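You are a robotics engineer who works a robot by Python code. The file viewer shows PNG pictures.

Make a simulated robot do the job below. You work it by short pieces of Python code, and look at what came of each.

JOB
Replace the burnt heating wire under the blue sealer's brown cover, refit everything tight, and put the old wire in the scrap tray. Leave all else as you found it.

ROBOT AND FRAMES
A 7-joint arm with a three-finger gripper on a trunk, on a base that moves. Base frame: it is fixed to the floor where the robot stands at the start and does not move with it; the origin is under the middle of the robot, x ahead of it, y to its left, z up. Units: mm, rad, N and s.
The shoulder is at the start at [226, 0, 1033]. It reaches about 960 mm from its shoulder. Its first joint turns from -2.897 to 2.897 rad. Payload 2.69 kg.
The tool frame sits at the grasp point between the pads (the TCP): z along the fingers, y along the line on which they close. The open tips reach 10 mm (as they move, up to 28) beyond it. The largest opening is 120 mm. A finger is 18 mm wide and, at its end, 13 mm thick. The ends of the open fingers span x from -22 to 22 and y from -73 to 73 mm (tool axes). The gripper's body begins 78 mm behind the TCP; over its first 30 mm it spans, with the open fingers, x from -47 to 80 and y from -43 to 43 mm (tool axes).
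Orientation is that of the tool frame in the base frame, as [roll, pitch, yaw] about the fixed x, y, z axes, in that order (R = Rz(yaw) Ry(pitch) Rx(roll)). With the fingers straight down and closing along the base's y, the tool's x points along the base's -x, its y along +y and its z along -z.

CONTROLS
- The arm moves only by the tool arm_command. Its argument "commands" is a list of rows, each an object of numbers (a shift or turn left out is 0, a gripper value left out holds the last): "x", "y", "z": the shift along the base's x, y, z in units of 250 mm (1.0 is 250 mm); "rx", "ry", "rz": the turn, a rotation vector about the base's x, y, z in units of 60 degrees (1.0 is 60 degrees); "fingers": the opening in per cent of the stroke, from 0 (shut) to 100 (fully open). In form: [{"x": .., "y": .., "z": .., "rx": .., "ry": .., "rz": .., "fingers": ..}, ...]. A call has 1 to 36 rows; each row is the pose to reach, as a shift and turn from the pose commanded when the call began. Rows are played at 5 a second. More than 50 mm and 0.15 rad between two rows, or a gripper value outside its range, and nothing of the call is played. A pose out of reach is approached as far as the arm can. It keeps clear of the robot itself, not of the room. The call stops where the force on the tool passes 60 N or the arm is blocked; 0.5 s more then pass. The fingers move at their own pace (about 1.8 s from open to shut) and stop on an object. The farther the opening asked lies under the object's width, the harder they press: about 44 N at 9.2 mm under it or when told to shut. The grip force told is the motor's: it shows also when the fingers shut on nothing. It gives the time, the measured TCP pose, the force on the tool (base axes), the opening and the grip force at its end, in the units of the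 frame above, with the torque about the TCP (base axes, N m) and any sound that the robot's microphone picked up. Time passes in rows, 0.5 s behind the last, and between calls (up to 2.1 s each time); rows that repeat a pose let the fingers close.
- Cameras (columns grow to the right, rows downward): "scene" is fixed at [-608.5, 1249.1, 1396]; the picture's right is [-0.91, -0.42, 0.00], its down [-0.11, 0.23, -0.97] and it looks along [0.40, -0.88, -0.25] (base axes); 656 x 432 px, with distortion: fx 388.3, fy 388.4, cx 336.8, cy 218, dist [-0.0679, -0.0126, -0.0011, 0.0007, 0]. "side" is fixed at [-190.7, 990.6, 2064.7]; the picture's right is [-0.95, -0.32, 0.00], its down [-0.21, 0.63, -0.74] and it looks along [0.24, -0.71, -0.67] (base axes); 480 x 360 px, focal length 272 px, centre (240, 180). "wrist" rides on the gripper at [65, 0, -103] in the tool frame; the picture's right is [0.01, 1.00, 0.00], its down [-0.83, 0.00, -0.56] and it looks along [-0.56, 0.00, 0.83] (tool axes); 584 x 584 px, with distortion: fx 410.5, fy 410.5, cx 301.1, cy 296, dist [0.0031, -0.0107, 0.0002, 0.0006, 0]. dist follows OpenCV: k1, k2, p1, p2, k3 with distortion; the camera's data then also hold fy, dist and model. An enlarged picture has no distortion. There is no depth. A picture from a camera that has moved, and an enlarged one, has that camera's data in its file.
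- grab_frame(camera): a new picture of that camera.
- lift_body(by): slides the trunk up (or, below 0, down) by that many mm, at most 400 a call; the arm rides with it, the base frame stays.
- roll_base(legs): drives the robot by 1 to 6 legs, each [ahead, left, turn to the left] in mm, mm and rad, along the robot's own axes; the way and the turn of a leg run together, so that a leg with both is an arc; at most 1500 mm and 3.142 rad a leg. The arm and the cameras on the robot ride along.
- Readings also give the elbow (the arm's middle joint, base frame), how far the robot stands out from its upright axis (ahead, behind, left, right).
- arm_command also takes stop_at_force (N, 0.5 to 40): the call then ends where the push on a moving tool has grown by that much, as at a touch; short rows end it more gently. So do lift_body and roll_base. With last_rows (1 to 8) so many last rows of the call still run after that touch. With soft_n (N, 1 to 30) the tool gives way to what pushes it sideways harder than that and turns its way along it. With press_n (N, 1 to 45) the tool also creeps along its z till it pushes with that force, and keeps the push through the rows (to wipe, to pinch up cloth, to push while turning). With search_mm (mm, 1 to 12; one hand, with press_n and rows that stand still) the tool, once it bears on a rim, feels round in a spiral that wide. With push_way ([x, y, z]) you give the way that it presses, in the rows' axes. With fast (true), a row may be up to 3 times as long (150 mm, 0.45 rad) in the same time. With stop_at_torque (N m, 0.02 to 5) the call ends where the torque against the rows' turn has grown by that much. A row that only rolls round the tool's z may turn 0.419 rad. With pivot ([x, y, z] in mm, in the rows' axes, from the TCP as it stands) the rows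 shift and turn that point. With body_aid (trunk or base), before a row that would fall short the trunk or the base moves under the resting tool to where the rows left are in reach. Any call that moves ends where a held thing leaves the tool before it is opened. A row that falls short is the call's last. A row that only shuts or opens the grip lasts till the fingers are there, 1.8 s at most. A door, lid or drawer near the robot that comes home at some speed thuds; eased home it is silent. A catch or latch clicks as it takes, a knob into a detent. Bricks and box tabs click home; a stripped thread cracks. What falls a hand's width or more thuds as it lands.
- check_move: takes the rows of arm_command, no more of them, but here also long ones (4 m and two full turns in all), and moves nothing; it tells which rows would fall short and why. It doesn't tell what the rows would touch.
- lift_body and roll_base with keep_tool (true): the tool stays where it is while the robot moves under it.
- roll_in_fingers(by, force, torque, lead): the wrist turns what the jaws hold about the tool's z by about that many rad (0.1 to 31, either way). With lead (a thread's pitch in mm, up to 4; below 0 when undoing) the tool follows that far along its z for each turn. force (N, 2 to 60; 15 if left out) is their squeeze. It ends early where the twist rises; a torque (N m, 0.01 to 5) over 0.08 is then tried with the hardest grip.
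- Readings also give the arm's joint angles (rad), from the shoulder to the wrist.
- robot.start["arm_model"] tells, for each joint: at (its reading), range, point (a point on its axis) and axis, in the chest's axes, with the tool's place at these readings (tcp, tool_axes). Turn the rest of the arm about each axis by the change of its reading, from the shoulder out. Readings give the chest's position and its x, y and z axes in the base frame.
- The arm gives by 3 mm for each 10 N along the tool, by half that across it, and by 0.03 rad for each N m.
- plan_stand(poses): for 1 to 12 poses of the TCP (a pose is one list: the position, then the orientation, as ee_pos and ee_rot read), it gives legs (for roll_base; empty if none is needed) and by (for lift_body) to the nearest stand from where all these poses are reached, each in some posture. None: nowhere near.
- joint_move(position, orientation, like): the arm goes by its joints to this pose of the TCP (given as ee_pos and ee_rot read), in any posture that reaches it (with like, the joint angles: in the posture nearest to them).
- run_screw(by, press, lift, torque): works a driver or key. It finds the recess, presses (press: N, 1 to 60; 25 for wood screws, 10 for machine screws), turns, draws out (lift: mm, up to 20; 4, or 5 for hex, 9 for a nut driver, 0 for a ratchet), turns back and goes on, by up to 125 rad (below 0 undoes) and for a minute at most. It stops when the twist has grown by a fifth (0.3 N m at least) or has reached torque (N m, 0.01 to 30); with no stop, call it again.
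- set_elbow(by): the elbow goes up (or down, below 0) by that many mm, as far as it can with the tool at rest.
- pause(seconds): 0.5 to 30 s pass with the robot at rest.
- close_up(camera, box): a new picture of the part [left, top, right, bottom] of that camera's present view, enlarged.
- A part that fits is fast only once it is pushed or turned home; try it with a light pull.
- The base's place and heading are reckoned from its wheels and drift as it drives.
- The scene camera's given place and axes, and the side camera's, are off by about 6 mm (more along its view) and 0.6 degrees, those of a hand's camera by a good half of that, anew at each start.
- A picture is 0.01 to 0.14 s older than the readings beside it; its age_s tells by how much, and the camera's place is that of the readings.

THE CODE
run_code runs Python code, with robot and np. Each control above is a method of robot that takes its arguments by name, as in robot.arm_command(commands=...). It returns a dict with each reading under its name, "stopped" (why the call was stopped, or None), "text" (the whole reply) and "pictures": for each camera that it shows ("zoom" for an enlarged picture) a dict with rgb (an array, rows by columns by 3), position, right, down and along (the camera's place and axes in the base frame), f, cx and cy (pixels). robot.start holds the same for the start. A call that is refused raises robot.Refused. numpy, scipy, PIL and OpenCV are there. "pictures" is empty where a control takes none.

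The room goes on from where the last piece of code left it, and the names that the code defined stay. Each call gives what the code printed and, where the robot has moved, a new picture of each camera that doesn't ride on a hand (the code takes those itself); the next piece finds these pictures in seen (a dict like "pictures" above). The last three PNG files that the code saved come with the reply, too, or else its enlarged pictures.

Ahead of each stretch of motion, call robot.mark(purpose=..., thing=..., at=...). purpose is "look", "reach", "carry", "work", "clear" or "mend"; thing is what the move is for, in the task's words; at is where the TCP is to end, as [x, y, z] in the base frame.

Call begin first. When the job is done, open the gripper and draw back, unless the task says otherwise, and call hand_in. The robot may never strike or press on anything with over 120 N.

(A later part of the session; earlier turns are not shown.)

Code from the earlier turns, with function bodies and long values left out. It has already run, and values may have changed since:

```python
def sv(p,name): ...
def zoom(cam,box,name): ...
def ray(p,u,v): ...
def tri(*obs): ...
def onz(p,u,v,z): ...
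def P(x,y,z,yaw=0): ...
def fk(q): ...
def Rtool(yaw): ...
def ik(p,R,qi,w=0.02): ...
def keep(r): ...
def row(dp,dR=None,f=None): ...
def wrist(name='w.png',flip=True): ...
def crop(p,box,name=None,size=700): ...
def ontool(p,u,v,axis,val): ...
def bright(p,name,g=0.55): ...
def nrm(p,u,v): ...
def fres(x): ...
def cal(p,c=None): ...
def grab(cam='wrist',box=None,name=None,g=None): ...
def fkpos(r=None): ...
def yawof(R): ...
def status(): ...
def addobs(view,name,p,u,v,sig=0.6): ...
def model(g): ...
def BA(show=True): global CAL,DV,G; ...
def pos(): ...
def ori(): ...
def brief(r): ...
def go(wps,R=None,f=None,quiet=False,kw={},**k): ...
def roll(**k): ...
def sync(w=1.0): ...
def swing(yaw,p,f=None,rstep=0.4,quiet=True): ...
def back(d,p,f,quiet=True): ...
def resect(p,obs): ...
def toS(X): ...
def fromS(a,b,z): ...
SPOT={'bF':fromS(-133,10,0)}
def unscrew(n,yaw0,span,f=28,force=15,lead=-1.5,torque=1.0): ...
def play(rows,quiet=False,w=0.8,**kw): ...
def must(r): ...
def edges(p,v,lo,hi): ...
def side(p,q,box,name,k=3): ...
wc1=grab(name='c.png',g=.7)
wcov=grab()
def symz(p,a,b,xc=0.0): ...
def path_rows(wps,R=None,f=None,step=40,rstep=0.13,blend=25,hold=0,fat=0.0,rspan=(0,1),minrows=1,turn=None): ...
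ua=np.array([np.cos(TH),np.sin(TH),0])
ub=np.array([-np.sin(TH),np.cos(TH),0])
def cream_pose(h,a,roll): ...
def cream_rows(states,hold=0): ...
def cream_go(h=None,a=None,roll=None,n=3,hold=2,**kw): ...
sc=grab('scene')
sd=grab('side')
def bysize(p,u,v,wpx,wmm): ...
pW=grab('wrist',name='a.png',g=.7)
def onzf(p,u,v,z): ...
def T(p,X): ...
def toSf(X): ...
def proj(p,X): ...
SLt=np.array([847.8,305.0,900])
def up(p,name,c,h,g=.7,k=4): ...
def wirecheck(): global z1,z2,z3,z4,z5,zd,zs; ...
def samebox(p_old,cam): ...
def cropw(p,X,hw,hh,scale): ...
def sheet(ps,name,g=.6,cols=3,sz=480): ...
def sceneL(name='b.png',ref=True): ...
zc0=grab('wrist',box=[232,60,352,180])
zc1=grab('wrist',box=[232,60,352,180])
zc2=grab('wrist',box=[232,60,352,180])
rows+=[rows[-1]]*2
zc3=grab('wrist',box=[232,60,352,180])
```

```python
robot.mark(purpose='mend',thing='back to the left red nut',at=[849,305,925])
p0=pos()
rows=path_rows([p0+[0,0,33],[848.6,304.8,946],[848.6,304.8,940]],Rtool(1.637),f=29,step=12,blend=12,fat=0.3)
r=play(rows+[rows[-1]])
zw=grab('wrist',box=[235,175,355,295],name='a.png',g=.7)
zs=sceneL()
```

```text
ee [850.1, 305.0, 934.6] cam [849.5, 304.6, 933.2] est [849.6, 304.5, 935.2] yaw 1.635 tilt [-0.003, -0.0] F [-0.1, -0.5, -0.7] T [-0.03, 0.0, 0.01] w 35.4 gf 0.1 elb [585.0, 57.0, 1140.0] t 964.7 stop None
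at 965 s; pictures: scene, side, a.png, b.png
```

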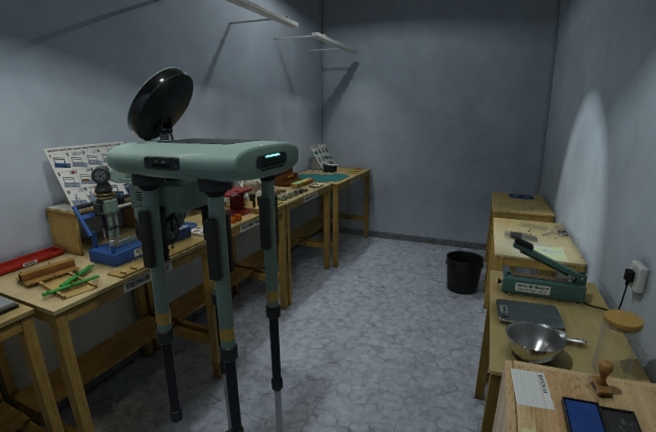

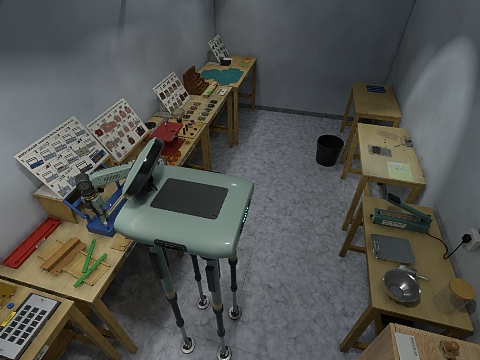

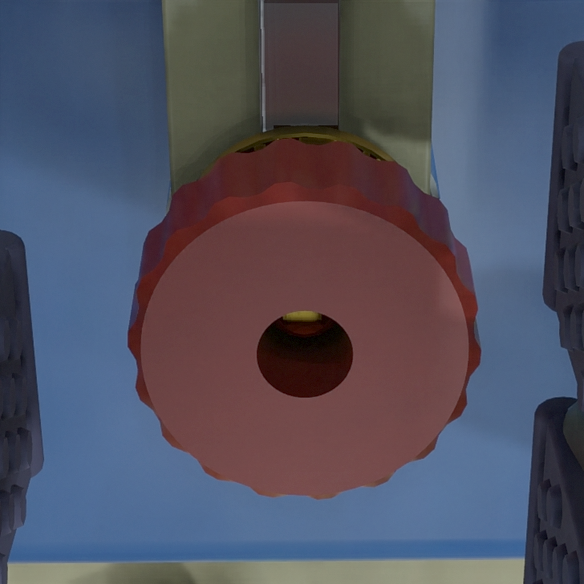

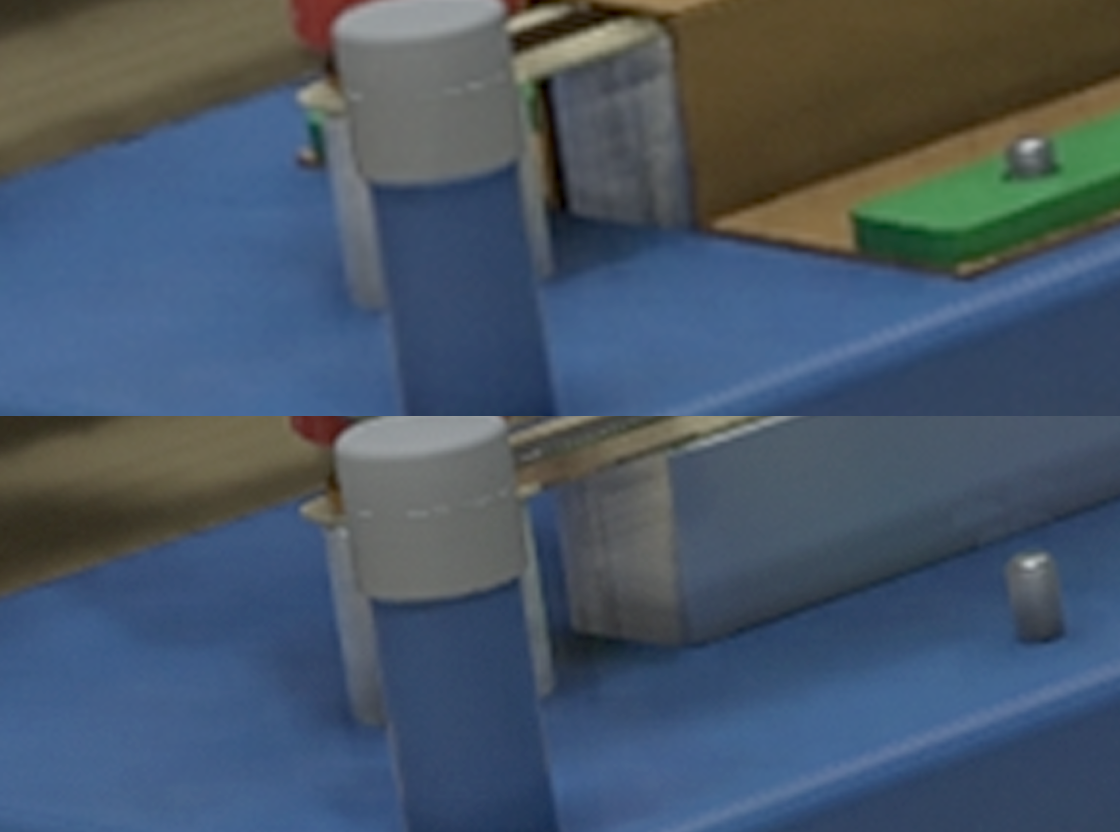

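```python
zb=grab('wrist',box=[268,180,328,240],name='a.png',g=.45)
u,v=proj(sd,SLt); zd=grab('side',box=[u-20,v-15,u+20,v+15]); up(zd,'b.png',(255,185),50,k=8)
u,v=proj(sc,SLt); z_=grab('scene',box=[u-24+3,v-16,u+24+3,v+16]); up(z_,'c.png',(405,175),70,k=6,g=.55)
print(bysize(zw,305,354,328,22.95))
```

```text
(array([848.1339807 , 304.08490212, 906.67525685]), array([ 0.43,  1.31, 26.57]))
at 965 s; pictures: a.png, b.png, c.png
```

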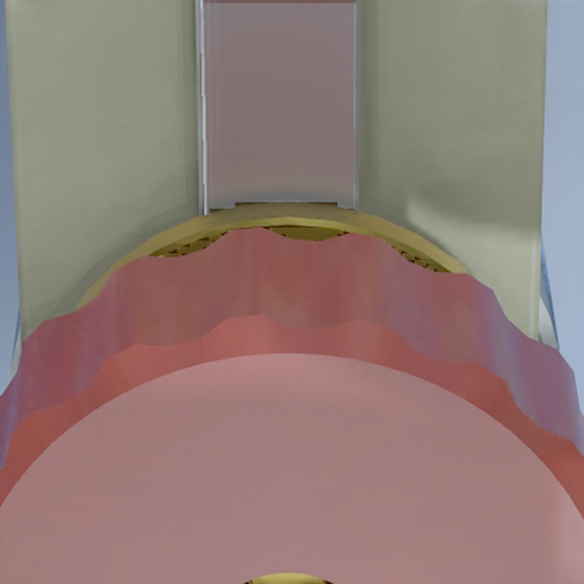

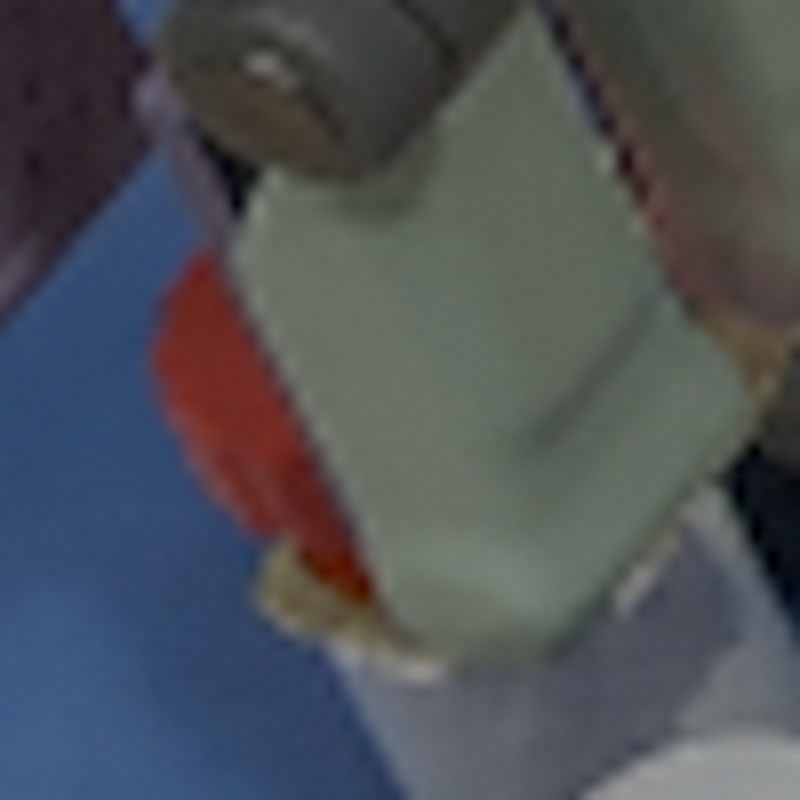

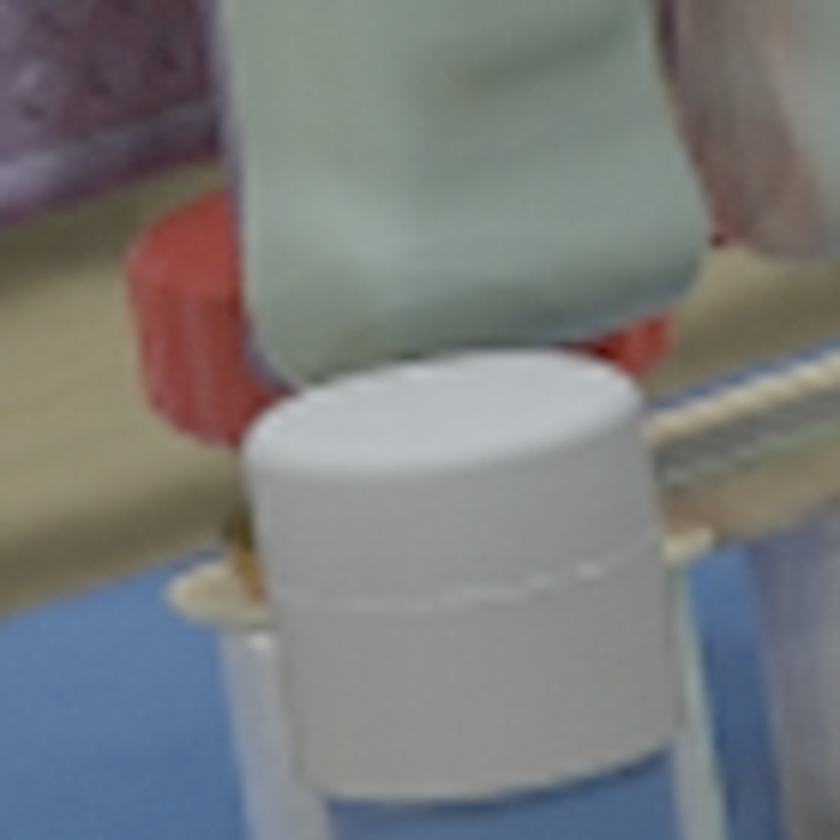

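```python
robot.mark(purpose='work',thing='screw the left red nut tight',at=[848,305,922])
d=zw['R']@np.array([0.4,0.6,8.8])
r=must(play([row(d*k) for k in (0.3,0.65,0.9,1,1)],stop_at_force=5))
r=roll(by=31,force=15,torque=0.5,lead=1.0)
zw=grab('wrist',box=[235,195,355,315],name='a.png',g=.7)
```

```text
ee [848.0, 304.2, 923.3] cam [848.0, 303.5, 923.7] est [848.6, 303.6, 924.3] yaw 1.634 tilt [-0.005, -0.0] F [0.0, 0.2, -0.4] T [0.02, 0.01, 0.01] w 35.4 gf 0.0 elb [588.0, 56.0, 1134.0] t 965.9 stop None
ee [848.9, 304.0, 922.5] cam [848.3, 304.6, 921.1] est [848.7, 304.1, 922.0] yaw 1.089 tilt [0.004, 0.011] F [-0.1, 0.0, -0.3] T [-0.03, 0.0, -0.01] w 35.6 gf 0.0 elb [633.0, 57.0, 998.0] t 1031.1 stop None
  > mean force: [0.05, -0.04, 0.01]
  > fingers rolled: 13.09
  > strokes: 9
at 1031 s; pictures: scene, side, a.png
```

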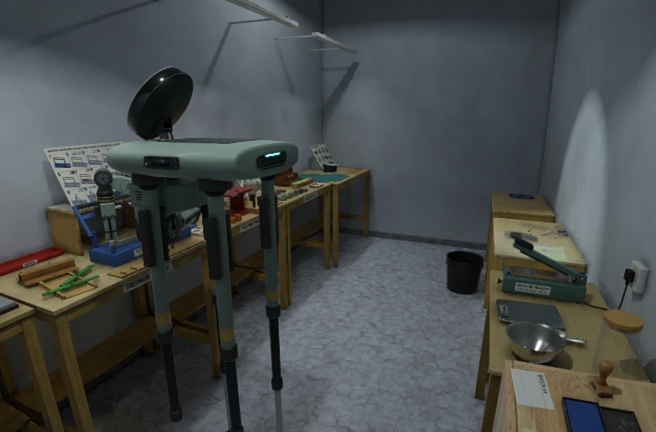

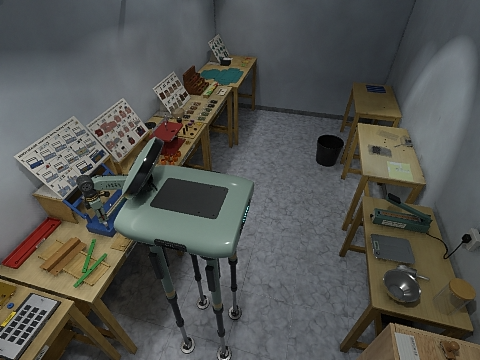

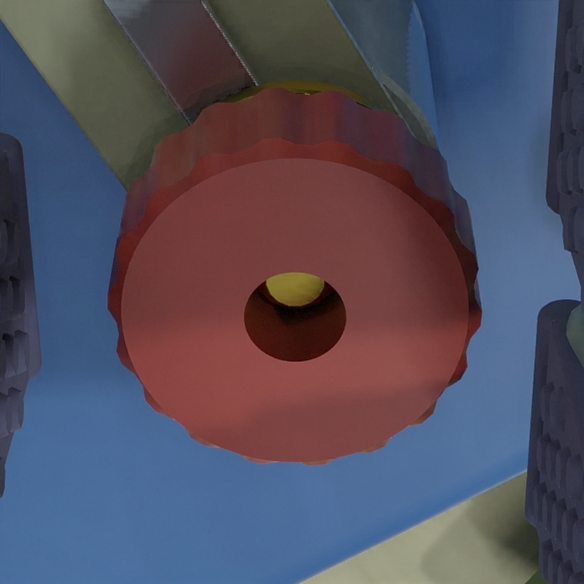

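```python
r=roll(by=14,force=15,torque=0.5,lead=1.0)
zw=grab('wrist',box=[235,195,355,315],name='a.png',g=.7)
zs=sceneL()
```

```text
ee [847.3, 303.5, 921.6] cam [848.1, 304.2, 923.0] est [847.9, 303.8, 922.1] yaw 0.531 tilt [0.003, 0.01] F [1.2, 0.2, -0.1] T [0.01, 0.0, 0.01] w 35.6 gf 0.0 elb [637.0, 59.0, 994.0] t 1063.3 stop the twist at the wrist rose to the torque asked for
  > mean force: [0.35, 0.11, 0.1]
  > fingers rolled: 5.253
  > strokes: 5
  > stopped: the twist at the wrist rose to the torque asked for
at 1063 s; pictures: scene, side, a.png, b.png
```

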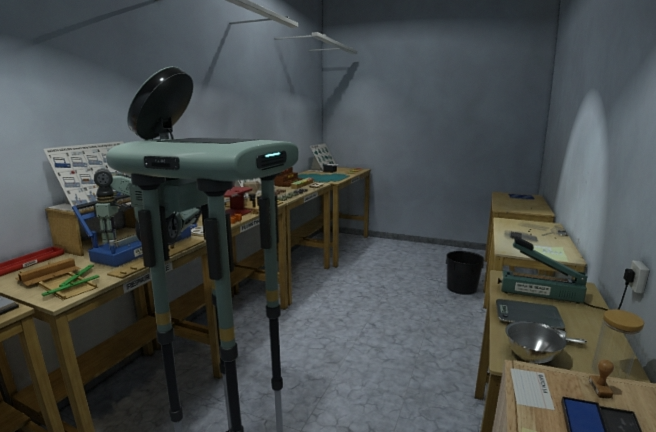

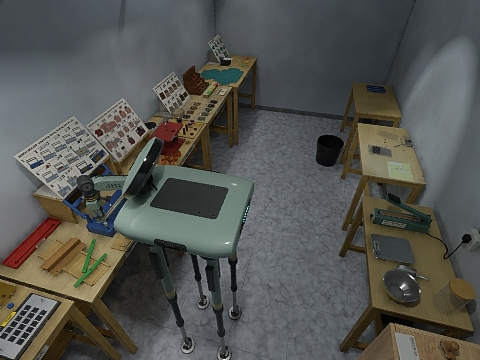

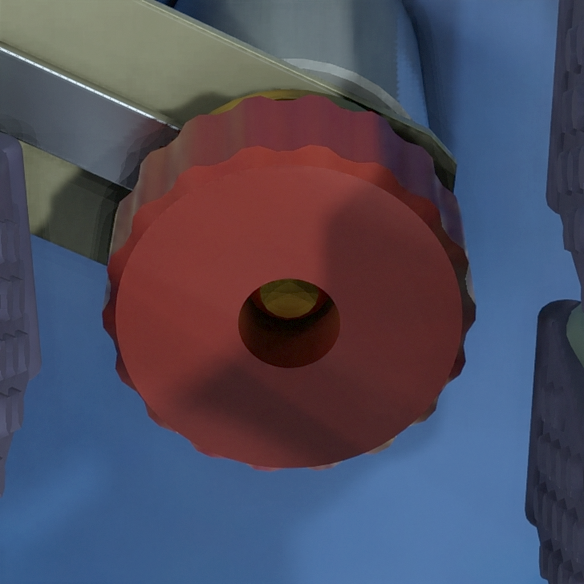

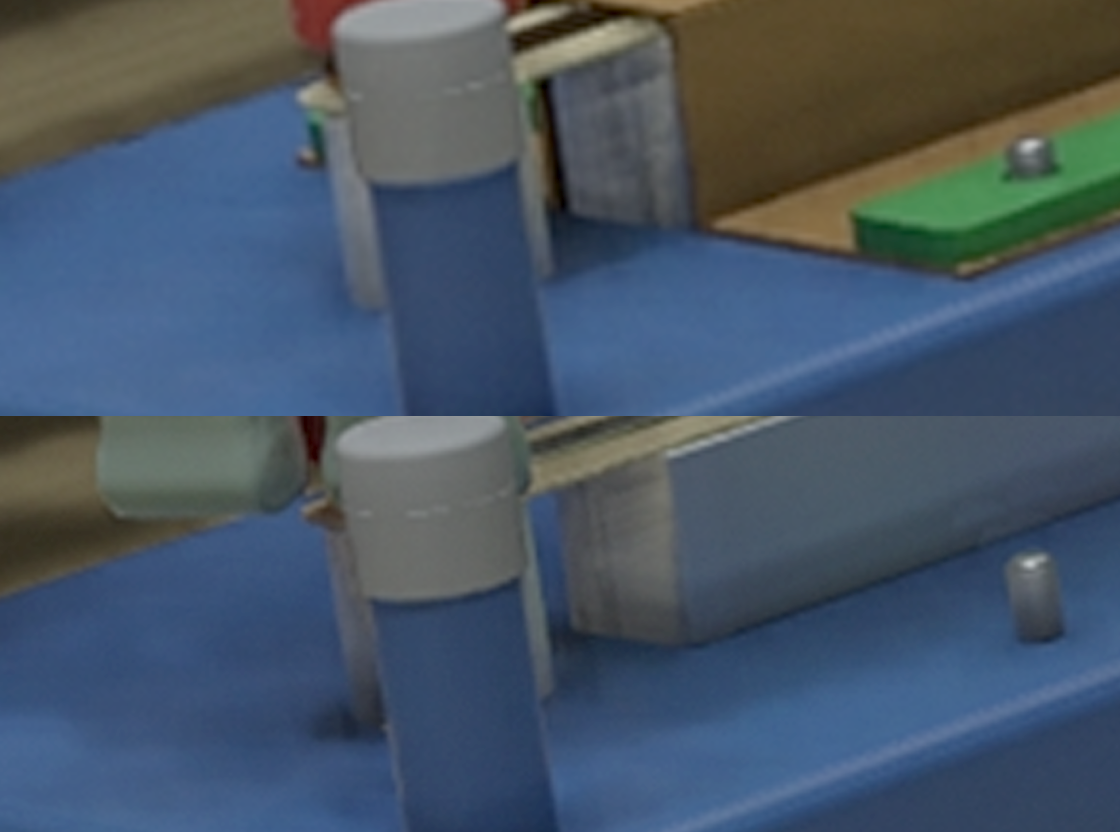

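```python
robot.mark(purpose='reach',thing='right red nut, to check it after the strip was seated',at=[865,55,922])
p0=pos()
tg=np.array([864.9,54.9,936])
rows=path_rows([p0+[0,0,30],np.r_[tg[:2],952],tg],Rtool(1.8),f=30,step=30,blend=20,rspan=(0.1,0.85))
r=play(rows+[rows[-1]])
zw=grab('wrist',box=[235,175,355,295],name='a.png',g=.7)
pL=grab('wrist',name='b.png',g=.7)
```

```text
ee [864.4, 53.6, 935.5] cam [864.7, 54.3, 935.1] est [865.1, 53.9, 935.5] yaw 1.8 tilt [-0.002, -0.001] F [0.2, 0.1, -0.5] T [-0.03, 0.04, 0.01] w 35.6 gf 0.0 elb [511.0, 29.0, 1098.0] t 1067.1 stop None
at 1067 s; pictures: scene, side, a.png, b.png
```

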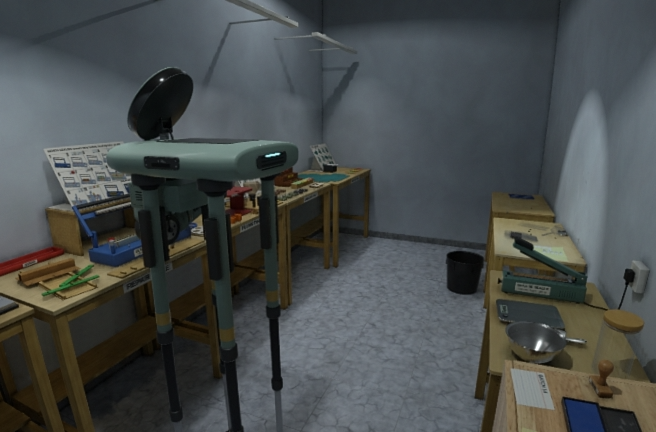

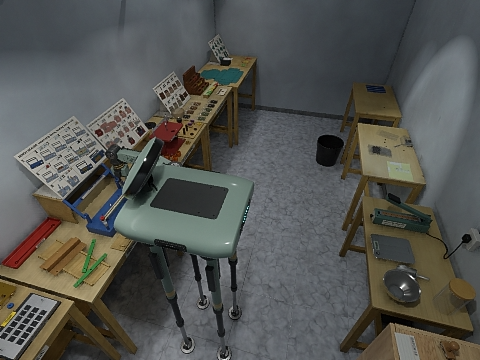

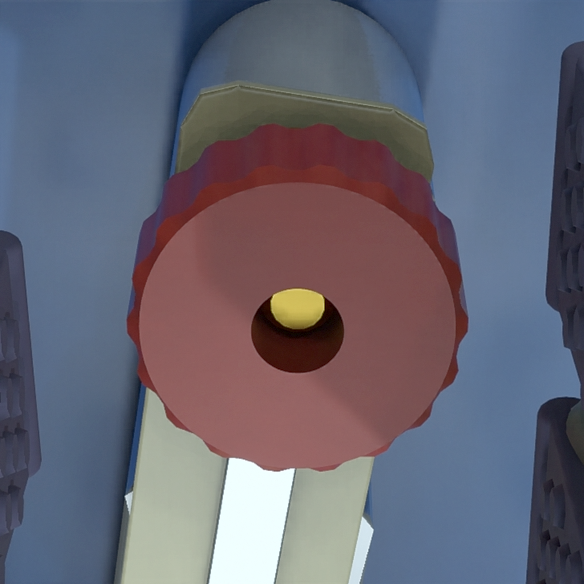

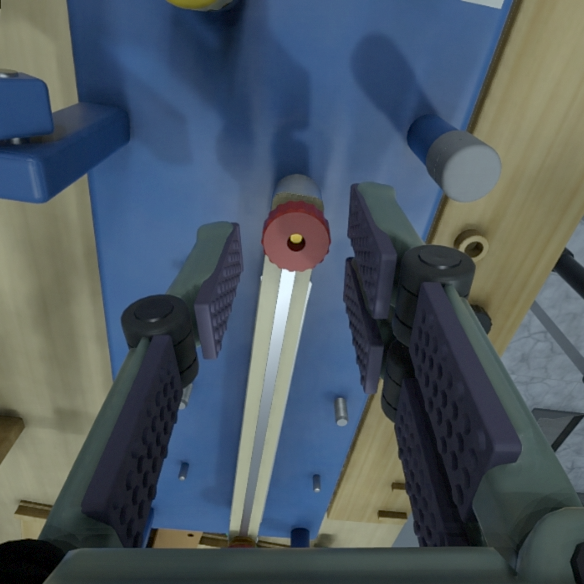

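```python
X,t=bysize(zw,297.5,330.5,315,22.95); print(X,t)
robot.mark(purpose='work',thing='retighten the right red nut',at=[865,55,922])
d=zw['R']@np.array([0.8*t[0],0.8*(t[1]-0.5),t[2]-17.3])
r=must(play([row(d*k) for k in (0.25,0.55,0.85,1,1)],stop_at_force=5))
r=roll(by=4,force=15,torque=0.5,lead=1.0)
zw=grab('wrist',box=[235,195,355,315],name='a.png',g=.7)
```

```text
[863.69307407  54.93426123 902.41550158] [-0.8   0.76 32.69]
ee [864.5, 55.4, 920.8] cam [864.2, 56.4, 921.0] est [864.9, 55.3, 920.5] yaw 1.8 tilt [-0.002, -0.001] F [0.8, 0.4, 1.1] T [0.0, 0.0, 0.03] w 35.6 gf 0.1 elb [510.0, 25.0, 1094.0] t 1068.3 stop None
ee [865.3, 54.4, 918.3] cam [866.5, 55.0, 918.5] est [865.9, 54.3, 918.4] yaw 1.926 tilt [0.002, 0.002] F [0.1, 0.2, 0.0] T [0.0, -0.04, 0.03] w 36.0 gf 0.1 elb [533.0, 19.0, 1017.0] t 1106.4 stop the twist at the wrist rose to the torque asked for
  > mean force: [0.35, 0.02, 0.09]
  > fingers rolled: 2.321
  > strokes: 6
  > stopped: the twist at the wrist rose to the torque asked for
at 1106 s; pictures: scene, side, a.png
```

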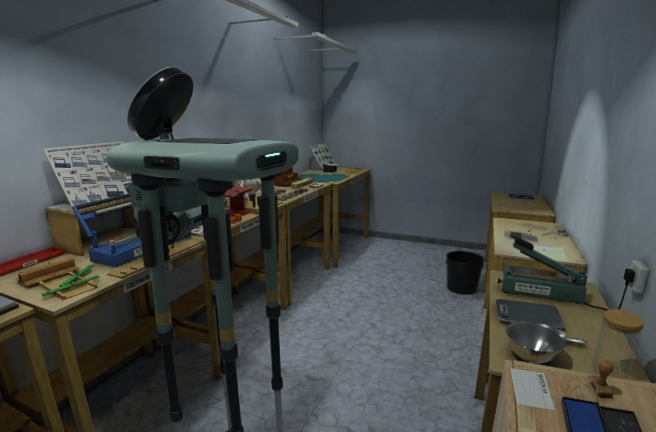

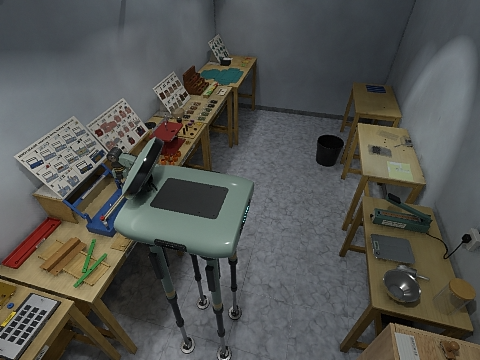

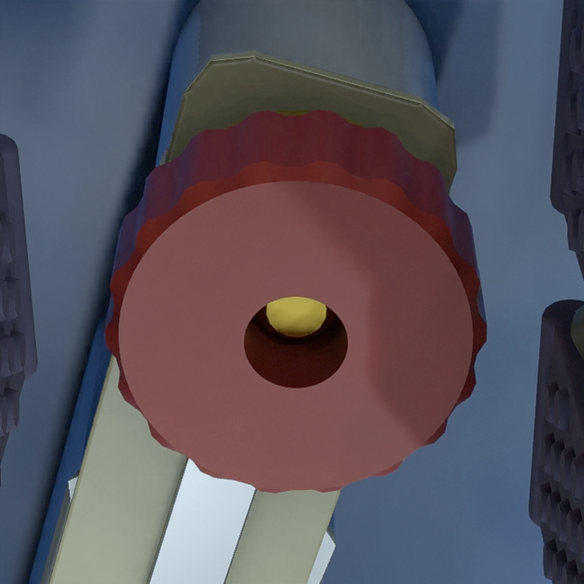

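```python
Pc,Rc=SPOT['cover']
robot.mark(purpose='reach',thing='brown cover',at=Pc.round().tolist())
p0=pos()
w=[p0+[0,0,45],fromS(-5,310,965),np.r_[Pc[:2],945],np.r_[Pc[:2],880]]
rows=path_rows(w,Rtool(1.476),f=34,step=40,blend=60,rspan=(0.1,0.7))
print(len(rows)); r=play(rows+[rows[-1]])
pL=grab('wrist',name='a.png',g=.7)
bright(wcov,'b.png',.7); print(wcov['tcp'],yawof(wcov['R']))
bright(wc1,'c.png',.7); print(wc1['tcp'],yawof(wc1['R']))
```

```text
20
ee [942.0, 528.8, 880.5] cam [941.9, 528.7, 879.9] est [942.4, 528.6, 880.0] yaw 1.475 tilt [-0.003, 0.001] F [-0.5, 0.4, 0.3] T [-0.01, 0.01, -0.01] w 40.9 gf 0.1 elb [774.0, 207.0, 1112.0] t 1110.8 stop None
[943.58725227 529.89323845 851.14961578] 1.477294437840186
[856.19877442 178.68366688 918.09901674] 1.6357943859965323
at 1111 s; pictures: scene, side, a.png, b.png, c.png
```

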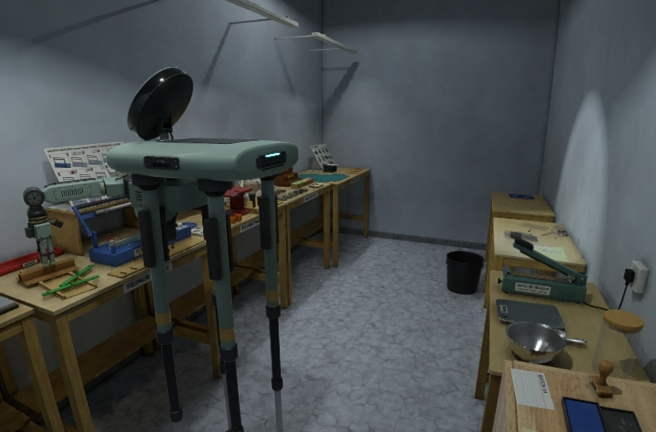

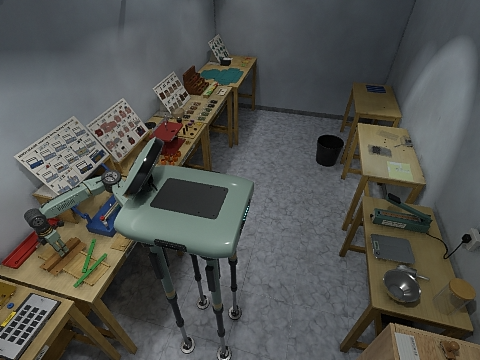

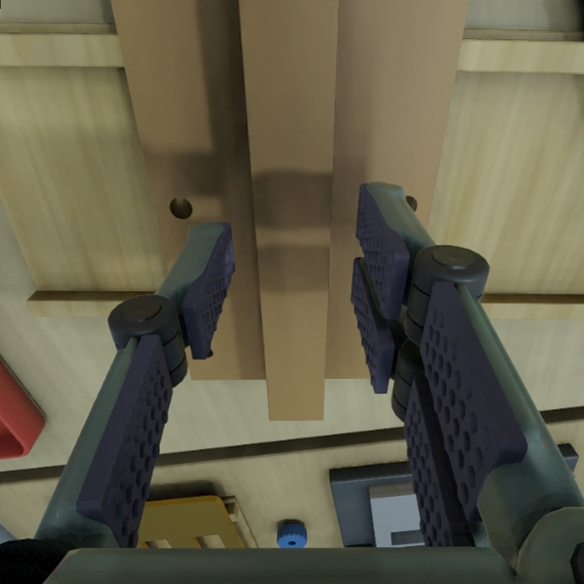

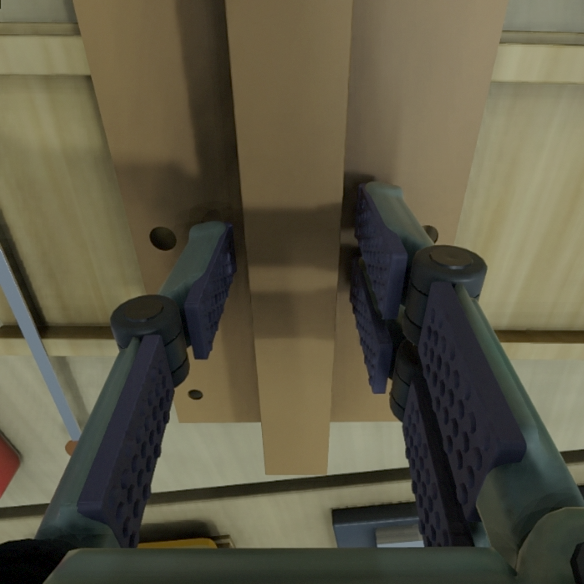

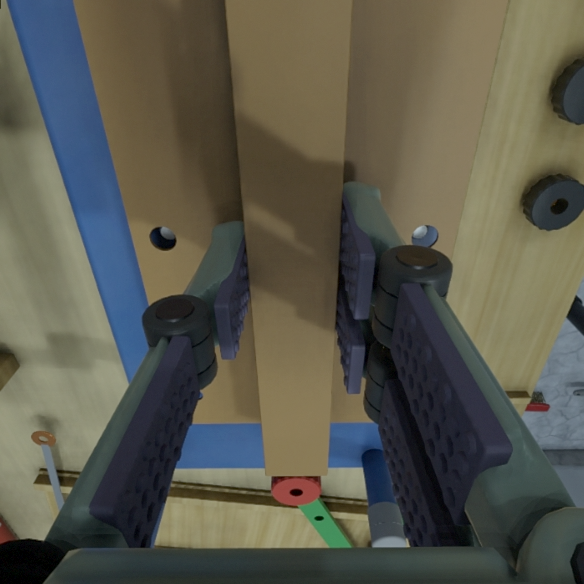

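```python
A1=onzf(pL,181,208,816.5); A0=onzf(wcov,163,238,816.5); print(A1,A0,T(pL,A1),T(wcov,A0))
d=pL['R']@(T(pL,A1)-T(wcov,A0)); print(d)
d[:2]*=0.8
r=must(play([row(d*k) for k in (0.15,0.35,0.6,0.8,0.95,1,1)],stop_at_force=5))
r=must(play([row([0,0,0],None,17)]*3))
pC=grab('wrist',name='a.png',g=.7)
```

```text
[988.49948584 524.11234861 816.5       ] [990.06006579 525.21670818 816.5       ] [  0.14 -47.05  63.25] [  0.34 -46.7   34.65]
[  0.278773     0.21993872 -28.60063658]
ee [942.1, 528.6, 850.6] cam [943.1, 530.6, 850.4] est [942.8, 529.3, 850.7] yaw 1.473 tilt [-0.002, 0.002] F [-0.6, 0.2, -0.4] T [0.03, -0.03, 0.01] w 40.9 gf 0.1 elb [777.0, 207.0, 1096.0] t 1112.6 stop None
ee [942.1, 528.6, 850.5] cam [943.2, 530.6, 850.3] est [942.9, 529.4, 850.6] yaw 1.473 tilt [-0.002, 0.002] F [-0.1, 0.4, -0.2] T [-0.01, -0.01, -0.01] w 27.2 gf 26.7 elb [778.0, 209.0, 1098.0] t 1114.0 stop None
  > mean force: [-0.06, -0.07, 0.06]
at 1114 s; pictures: scene, side, a.png
```

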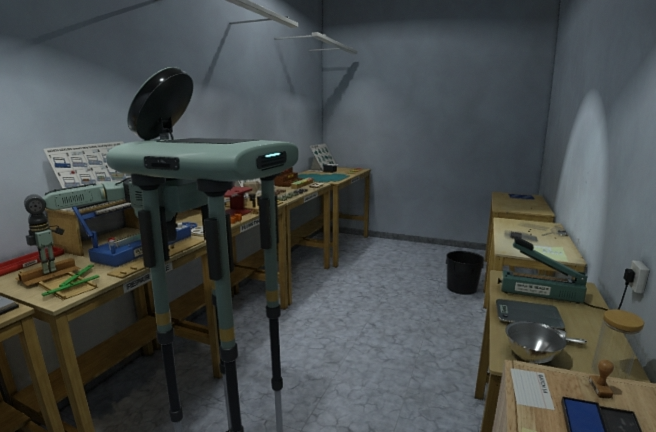

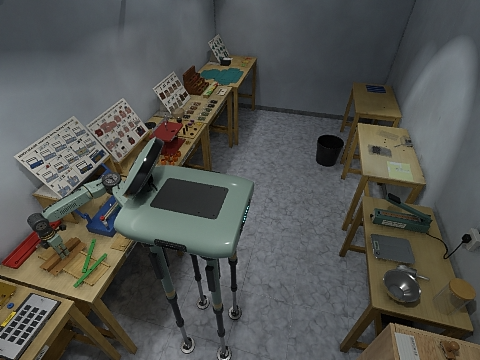

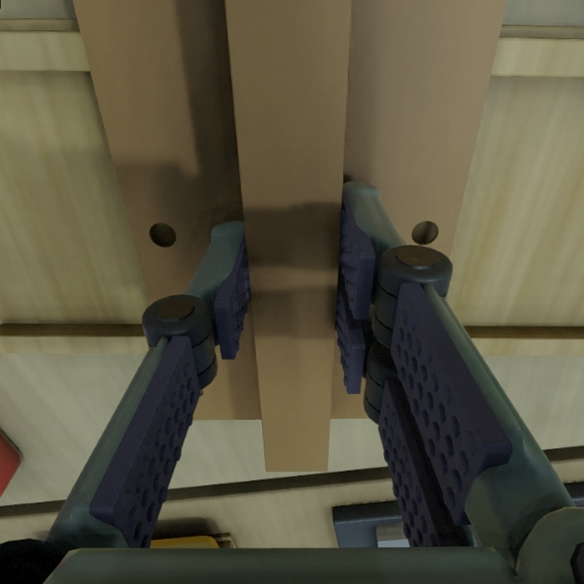

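```python
hB=T(pC,onzf(pC,162.8,235,816.3)); hF=T(pC,onzf(pC,425.2,232.3,816.3)); print(hB,hF)
robot.mark(purpose='carry',thing='brown cover over the wire onto its studs and pins',at=[856,181,896])
p0=pos()
tg=np.array([856.2,180.9,930])
w=[np.r_[p0[:2],960],[836,490,975],np.r_[tg[:2],975],tg]
rows=path_rows(w,Rtool(1.637),step=30,blend=55,rspan=(0.15,0.6))
print(len(rows)); r=play(rows+[rows[-1]])
pC2=grab('wrist',name='a.png',g=.7)
def holes():
    global hb,hf,he
    hb=grab('wrist',box=[133,195,213,275]); hf=grab('wrist',box=[378,192,458,272]); he=grab('wrist',box=[246,400,346,500])
    sheet([hb,hf,he],'b.png',g=.7,cols=3,sz=584)
holes()
```

```text
[  1.82 -46.29  33.95] [ 2.5  46.35 34.09]
23
ee [854.8, 181.9, 931.2] cam [852.7, 183.2, 930.5] est [854.4, 182.2, 930.4] yaw 1.635 tilt [0.001, -0.002] F [0.1, -0.2, -0.1] T [0.01, -0.02, -0.01] w 27.2 gf 26.4 elb [534.0, 30.0, 1096.0] t 1119.0 stop None
at 1119 s; pictures: scene, side, a.png, b.png
```

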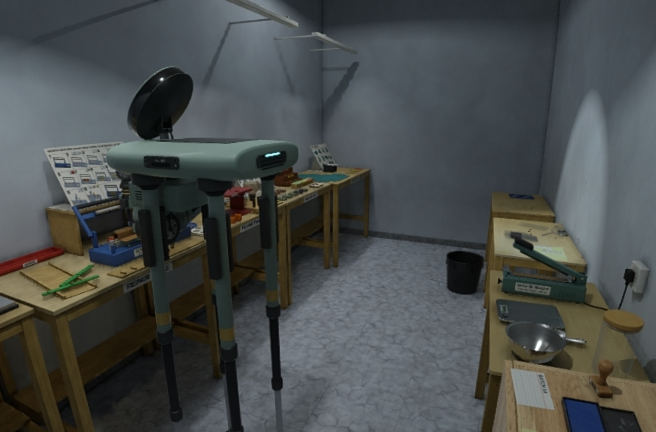

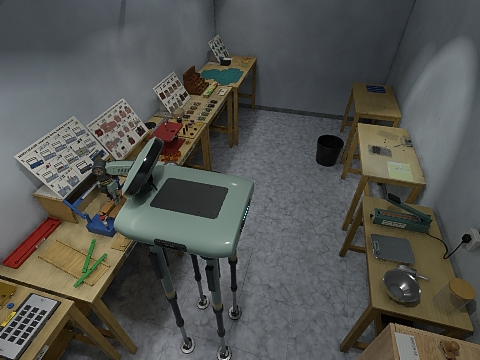

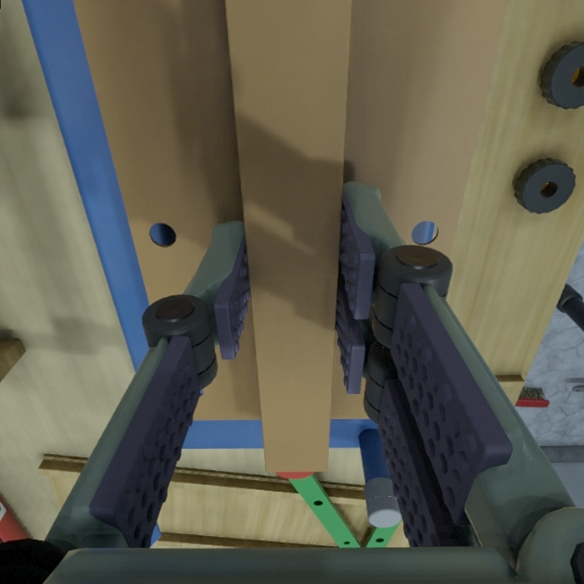

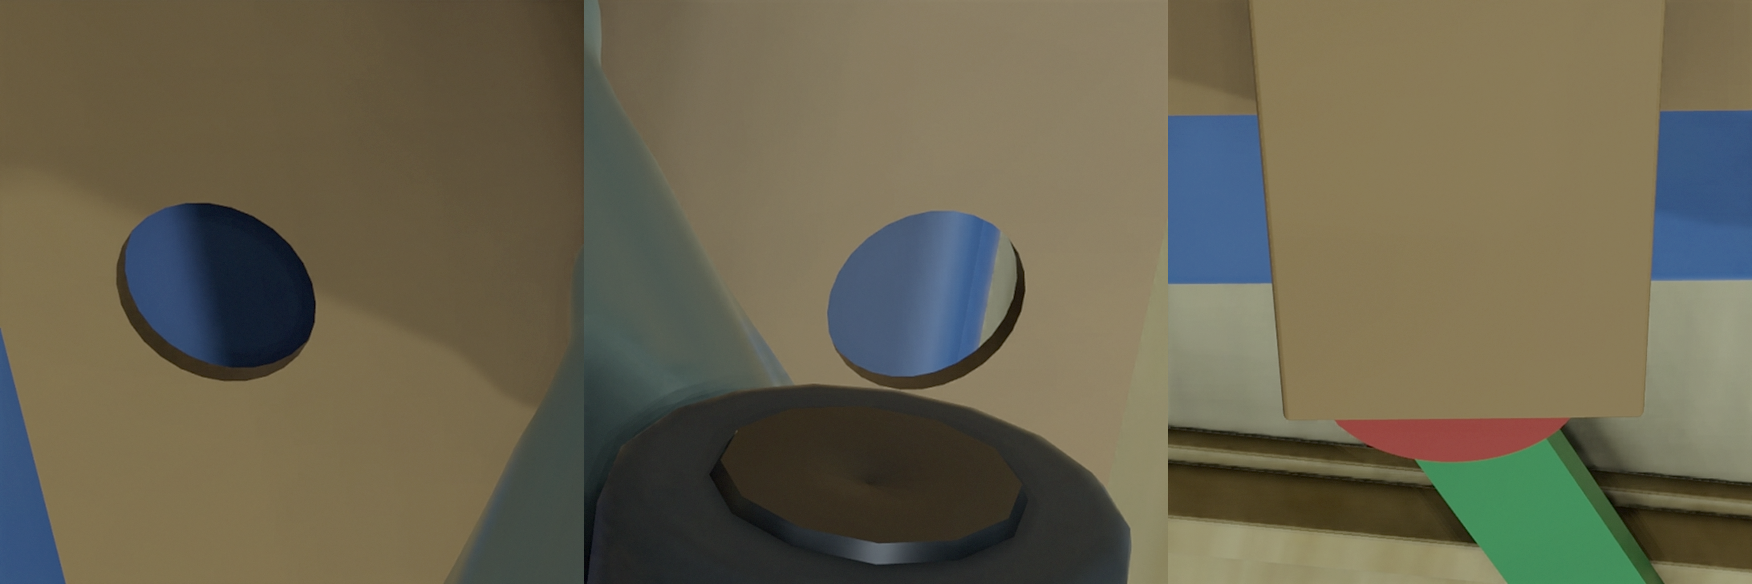

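```python
def edge_pts(p,pts,axis,half=5):
    g_=p['rgb'].astype(float); s_=g_[...,2]-g_[...,0]; out=[]
    for u,v in pts:
        if axis==0:
            prof=s_[v-2:v+3,u-half:u+half+1].mean(0); gr=np.abs(np.diff(prof)); k=gr.argmax(); lo,hi=max(k-2,0),k+3
            out.append((u-half+0.5+(gr[lo:hi]*np.arange(len(gr))[lo:hi]).sum()/gr[lo:hi].sum(),v))
        else:
            prof=s_[v-half:v+half+1,u-3:u+4].mean(1); gr=np.abs(np.diff(prof)); k=gr.argmax(); lo,hi=max(k-2,0),k+3
            out.append((u,v-half+0.5+(gr[lo:hi]*np.arange(len(gr))[lo:hi]).sum()/gr[lo:hi].sum()))
    return out
def backedge(p):
    g_=p['rgb'].astype(float); s_=g_[...,2]-g_[...,0]; pts=[]
    for v in range(20,330,40):
        u=int(np.argmax(s_[v,8:150]>5))+8; pts.append((u,v))
    return np.array([toSf(onzf(p,u,v,859.5)) for u,v in edge_pts(p,pts,0)])
for p__,le in ((pW,[(200,447),(250,447),(335,447)]),(pC2,[(200,448),(250,448),(340,448)])):
    E_=backedge(p__); c_=np.polyfit(E_[:,1],E_[:,0],1); print('back edge slope,a0',c_.round(4),'left edge',[toSf(onzf(p__,u,v,859.5))[:2] for u,v in edge_pts(p__,le,1)], toSf(p__['tcp']))
print('nut',toSf(onzf(he,284.5,462,904.3)))
for nm,p__,uv in (('hb',hb,(216,292)),('hf',hf,(926.5-584,300))):
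    t=ontool(p__,*uv,2,34.3); print(nm,t,toSf(p__['tcp']+p__['R']@t))
for uv in ((117,417),(475,413)):
    t=ontool(he,*uv,2,6.0); print(t,toSf(he['tcp']+he['R']@t))
print('bF',toSf(onzf(pW,547.5,191,824.2)),toSf(onzf(pC2,549,188.5,824.2)))
```

```text
back edge slope,a0 [-4.00000e-04  9.11351e+01] left edge [array([ 66.31, 167.13]), array([ 33.8, 171.6]), array([-22.59, 171.29])] [  1.82   1.47 931.92]
back edge slope,a0 [-7.00000e-04  8.84066e+01] left edge [array([ 60.98, 173.06]), array([ 27.99, 173.09]), array([-31.42, 172.76])] [ -3.15   3.47 930.53]
nut [ -2.2  137.31 904.3 ]
hb [  1.7 -46.5  34.3] [ 43.41   1.66 896.31]
hf [ 2.1 46.4 34.3] [-49.49   1.3  896.15]
[-96.4 -12.7   6. ] [  9.6   99.85 924.29]
[-96.1  13.6   6. ] [-16.7   99.56 924.24]
bF [-129.31   10.67  824.2 ] [-133.1    10.14  824.2 ]
at 1119 s; pictures: none, as the robot has not moved
```

```python
dl=0.9*ua-1.0*ub; dR=np.array([0,0,-0.003])
rows=[row(dl*0.7+[0,0,-1.5],dR*0.7),row(dl+[0,0,-3.5],dR)]+[row(dl+[0,0,-k],dR) for k in (6,9,12,15,17,17)]
r=play(rows,stop_at_force=3)
holes()
```

```text
ee [856.7, 182.2, 914.2] cam [857.0, 181.4, 914.3] est [856.5, 181.8, 913.9] yaw 1.632 tilt [0.0, -0.003] F [-0.4, -0.5, 0.7] T [-0.02, 0.04, -0.02] w 27.2 gf 27.0 elb [534.0, 30.0, 1092.0] t 1120.7 stop None
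at 1121 s; pictures: scene, side, b.png
```

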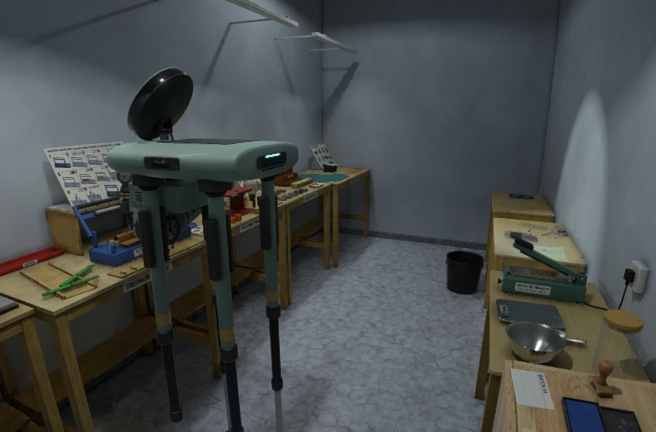

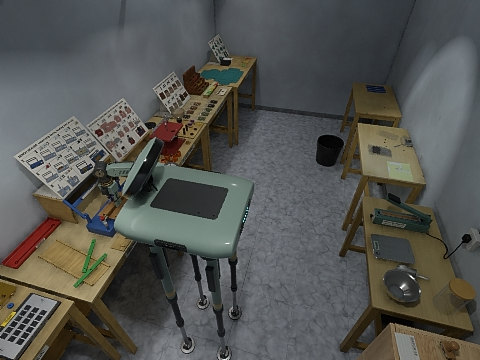

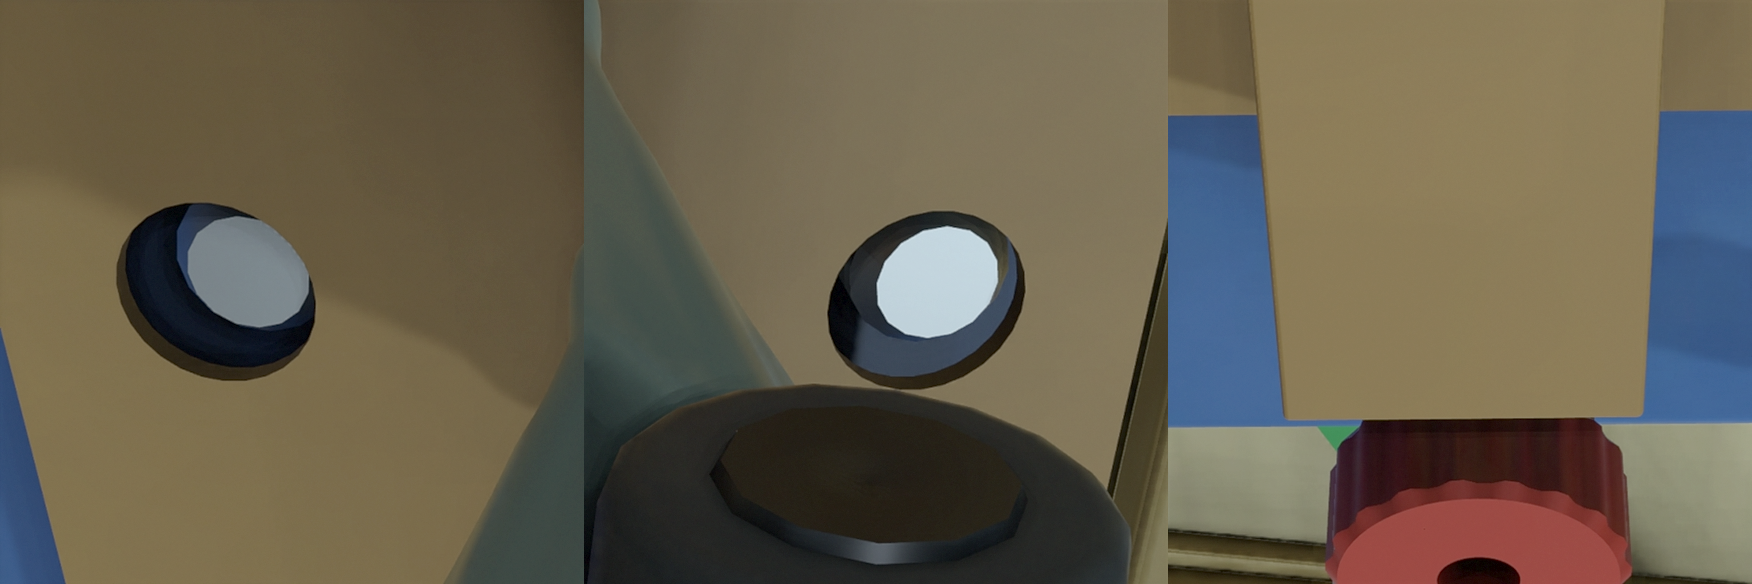

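```python
def ont(p,u,v,z):
    o,d=ray(p,u,v); o=p['R'].T@(o-p['tcp']); d=p['R'].T@d; return o+d*(z-o[2])/d[2]
Hb,Hf=ont(hb,216,292,34.3),ont(hf,926.5-584,300,34.3); sp=np.linalg.norm(Hb-Hf)
def studoff(ub_,uf_):
    from scipy.optimize import brentq
    z=brentq(lambda z:np.linalg.norm(ont(hb,*ub_,z)-ont(hf,*uf_,z))-sp,10,60)
    Sb,Sf=ont(hb,*ub_,z),ont(hf,*uf_,z); return Sb-Hb,Sf-Hf
eb,ef=studoff((249,272),(354,282)); print(sp,eb,ef)
print(ont(he,1478-1168,578,914.3-904.3))
```

```text
92.86234235153489 [0.10914875 1.08412311 2.02229409] [0.01134598 1.08453593 2.02229409]
[-124.91966813    1.41173656   10.        ]
at 1121 s; pictures: none, as the robot has not moved
```

```python
dl=hb['R']@np.array([0.0,0.8,0]); dl[2]=0
rows=[row(dl+[0,0,-0.5])]+[row(dl+[0,0,-k]) for k in np.arange(2,22.1,2.0)]
r=play(rows,stop_at_force=5)
holes()
pC3=grab('wrist',name='a.png',g=.7)
zs=sceneL('c.png')
```

```text
ee [855.9, 180.7, 897.9] cam [856.0, 182.1, 896.9] est [855.7, 181.0, 897.4] yaw 1.633 tilt [0.0, -0.001] F [0.2, -0.1, 0.6] T [0.12, 0.06, 0.0] w 27.2 gf 26.4 elb [530.0, 25.0, 1084.0] t 1123.6 stop stopped in row 12: the force on the tool changed by as much as was asked; the commanded pose now lies on the row's line, as far along as the tool got
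  > stopped in row 12: the force on the tool changed by as much as was asked; the commanded pose now lies on the row's line, as far along as the tool got
at 1124 s; pictures: scene, side, b.png, a.png, c.png
```

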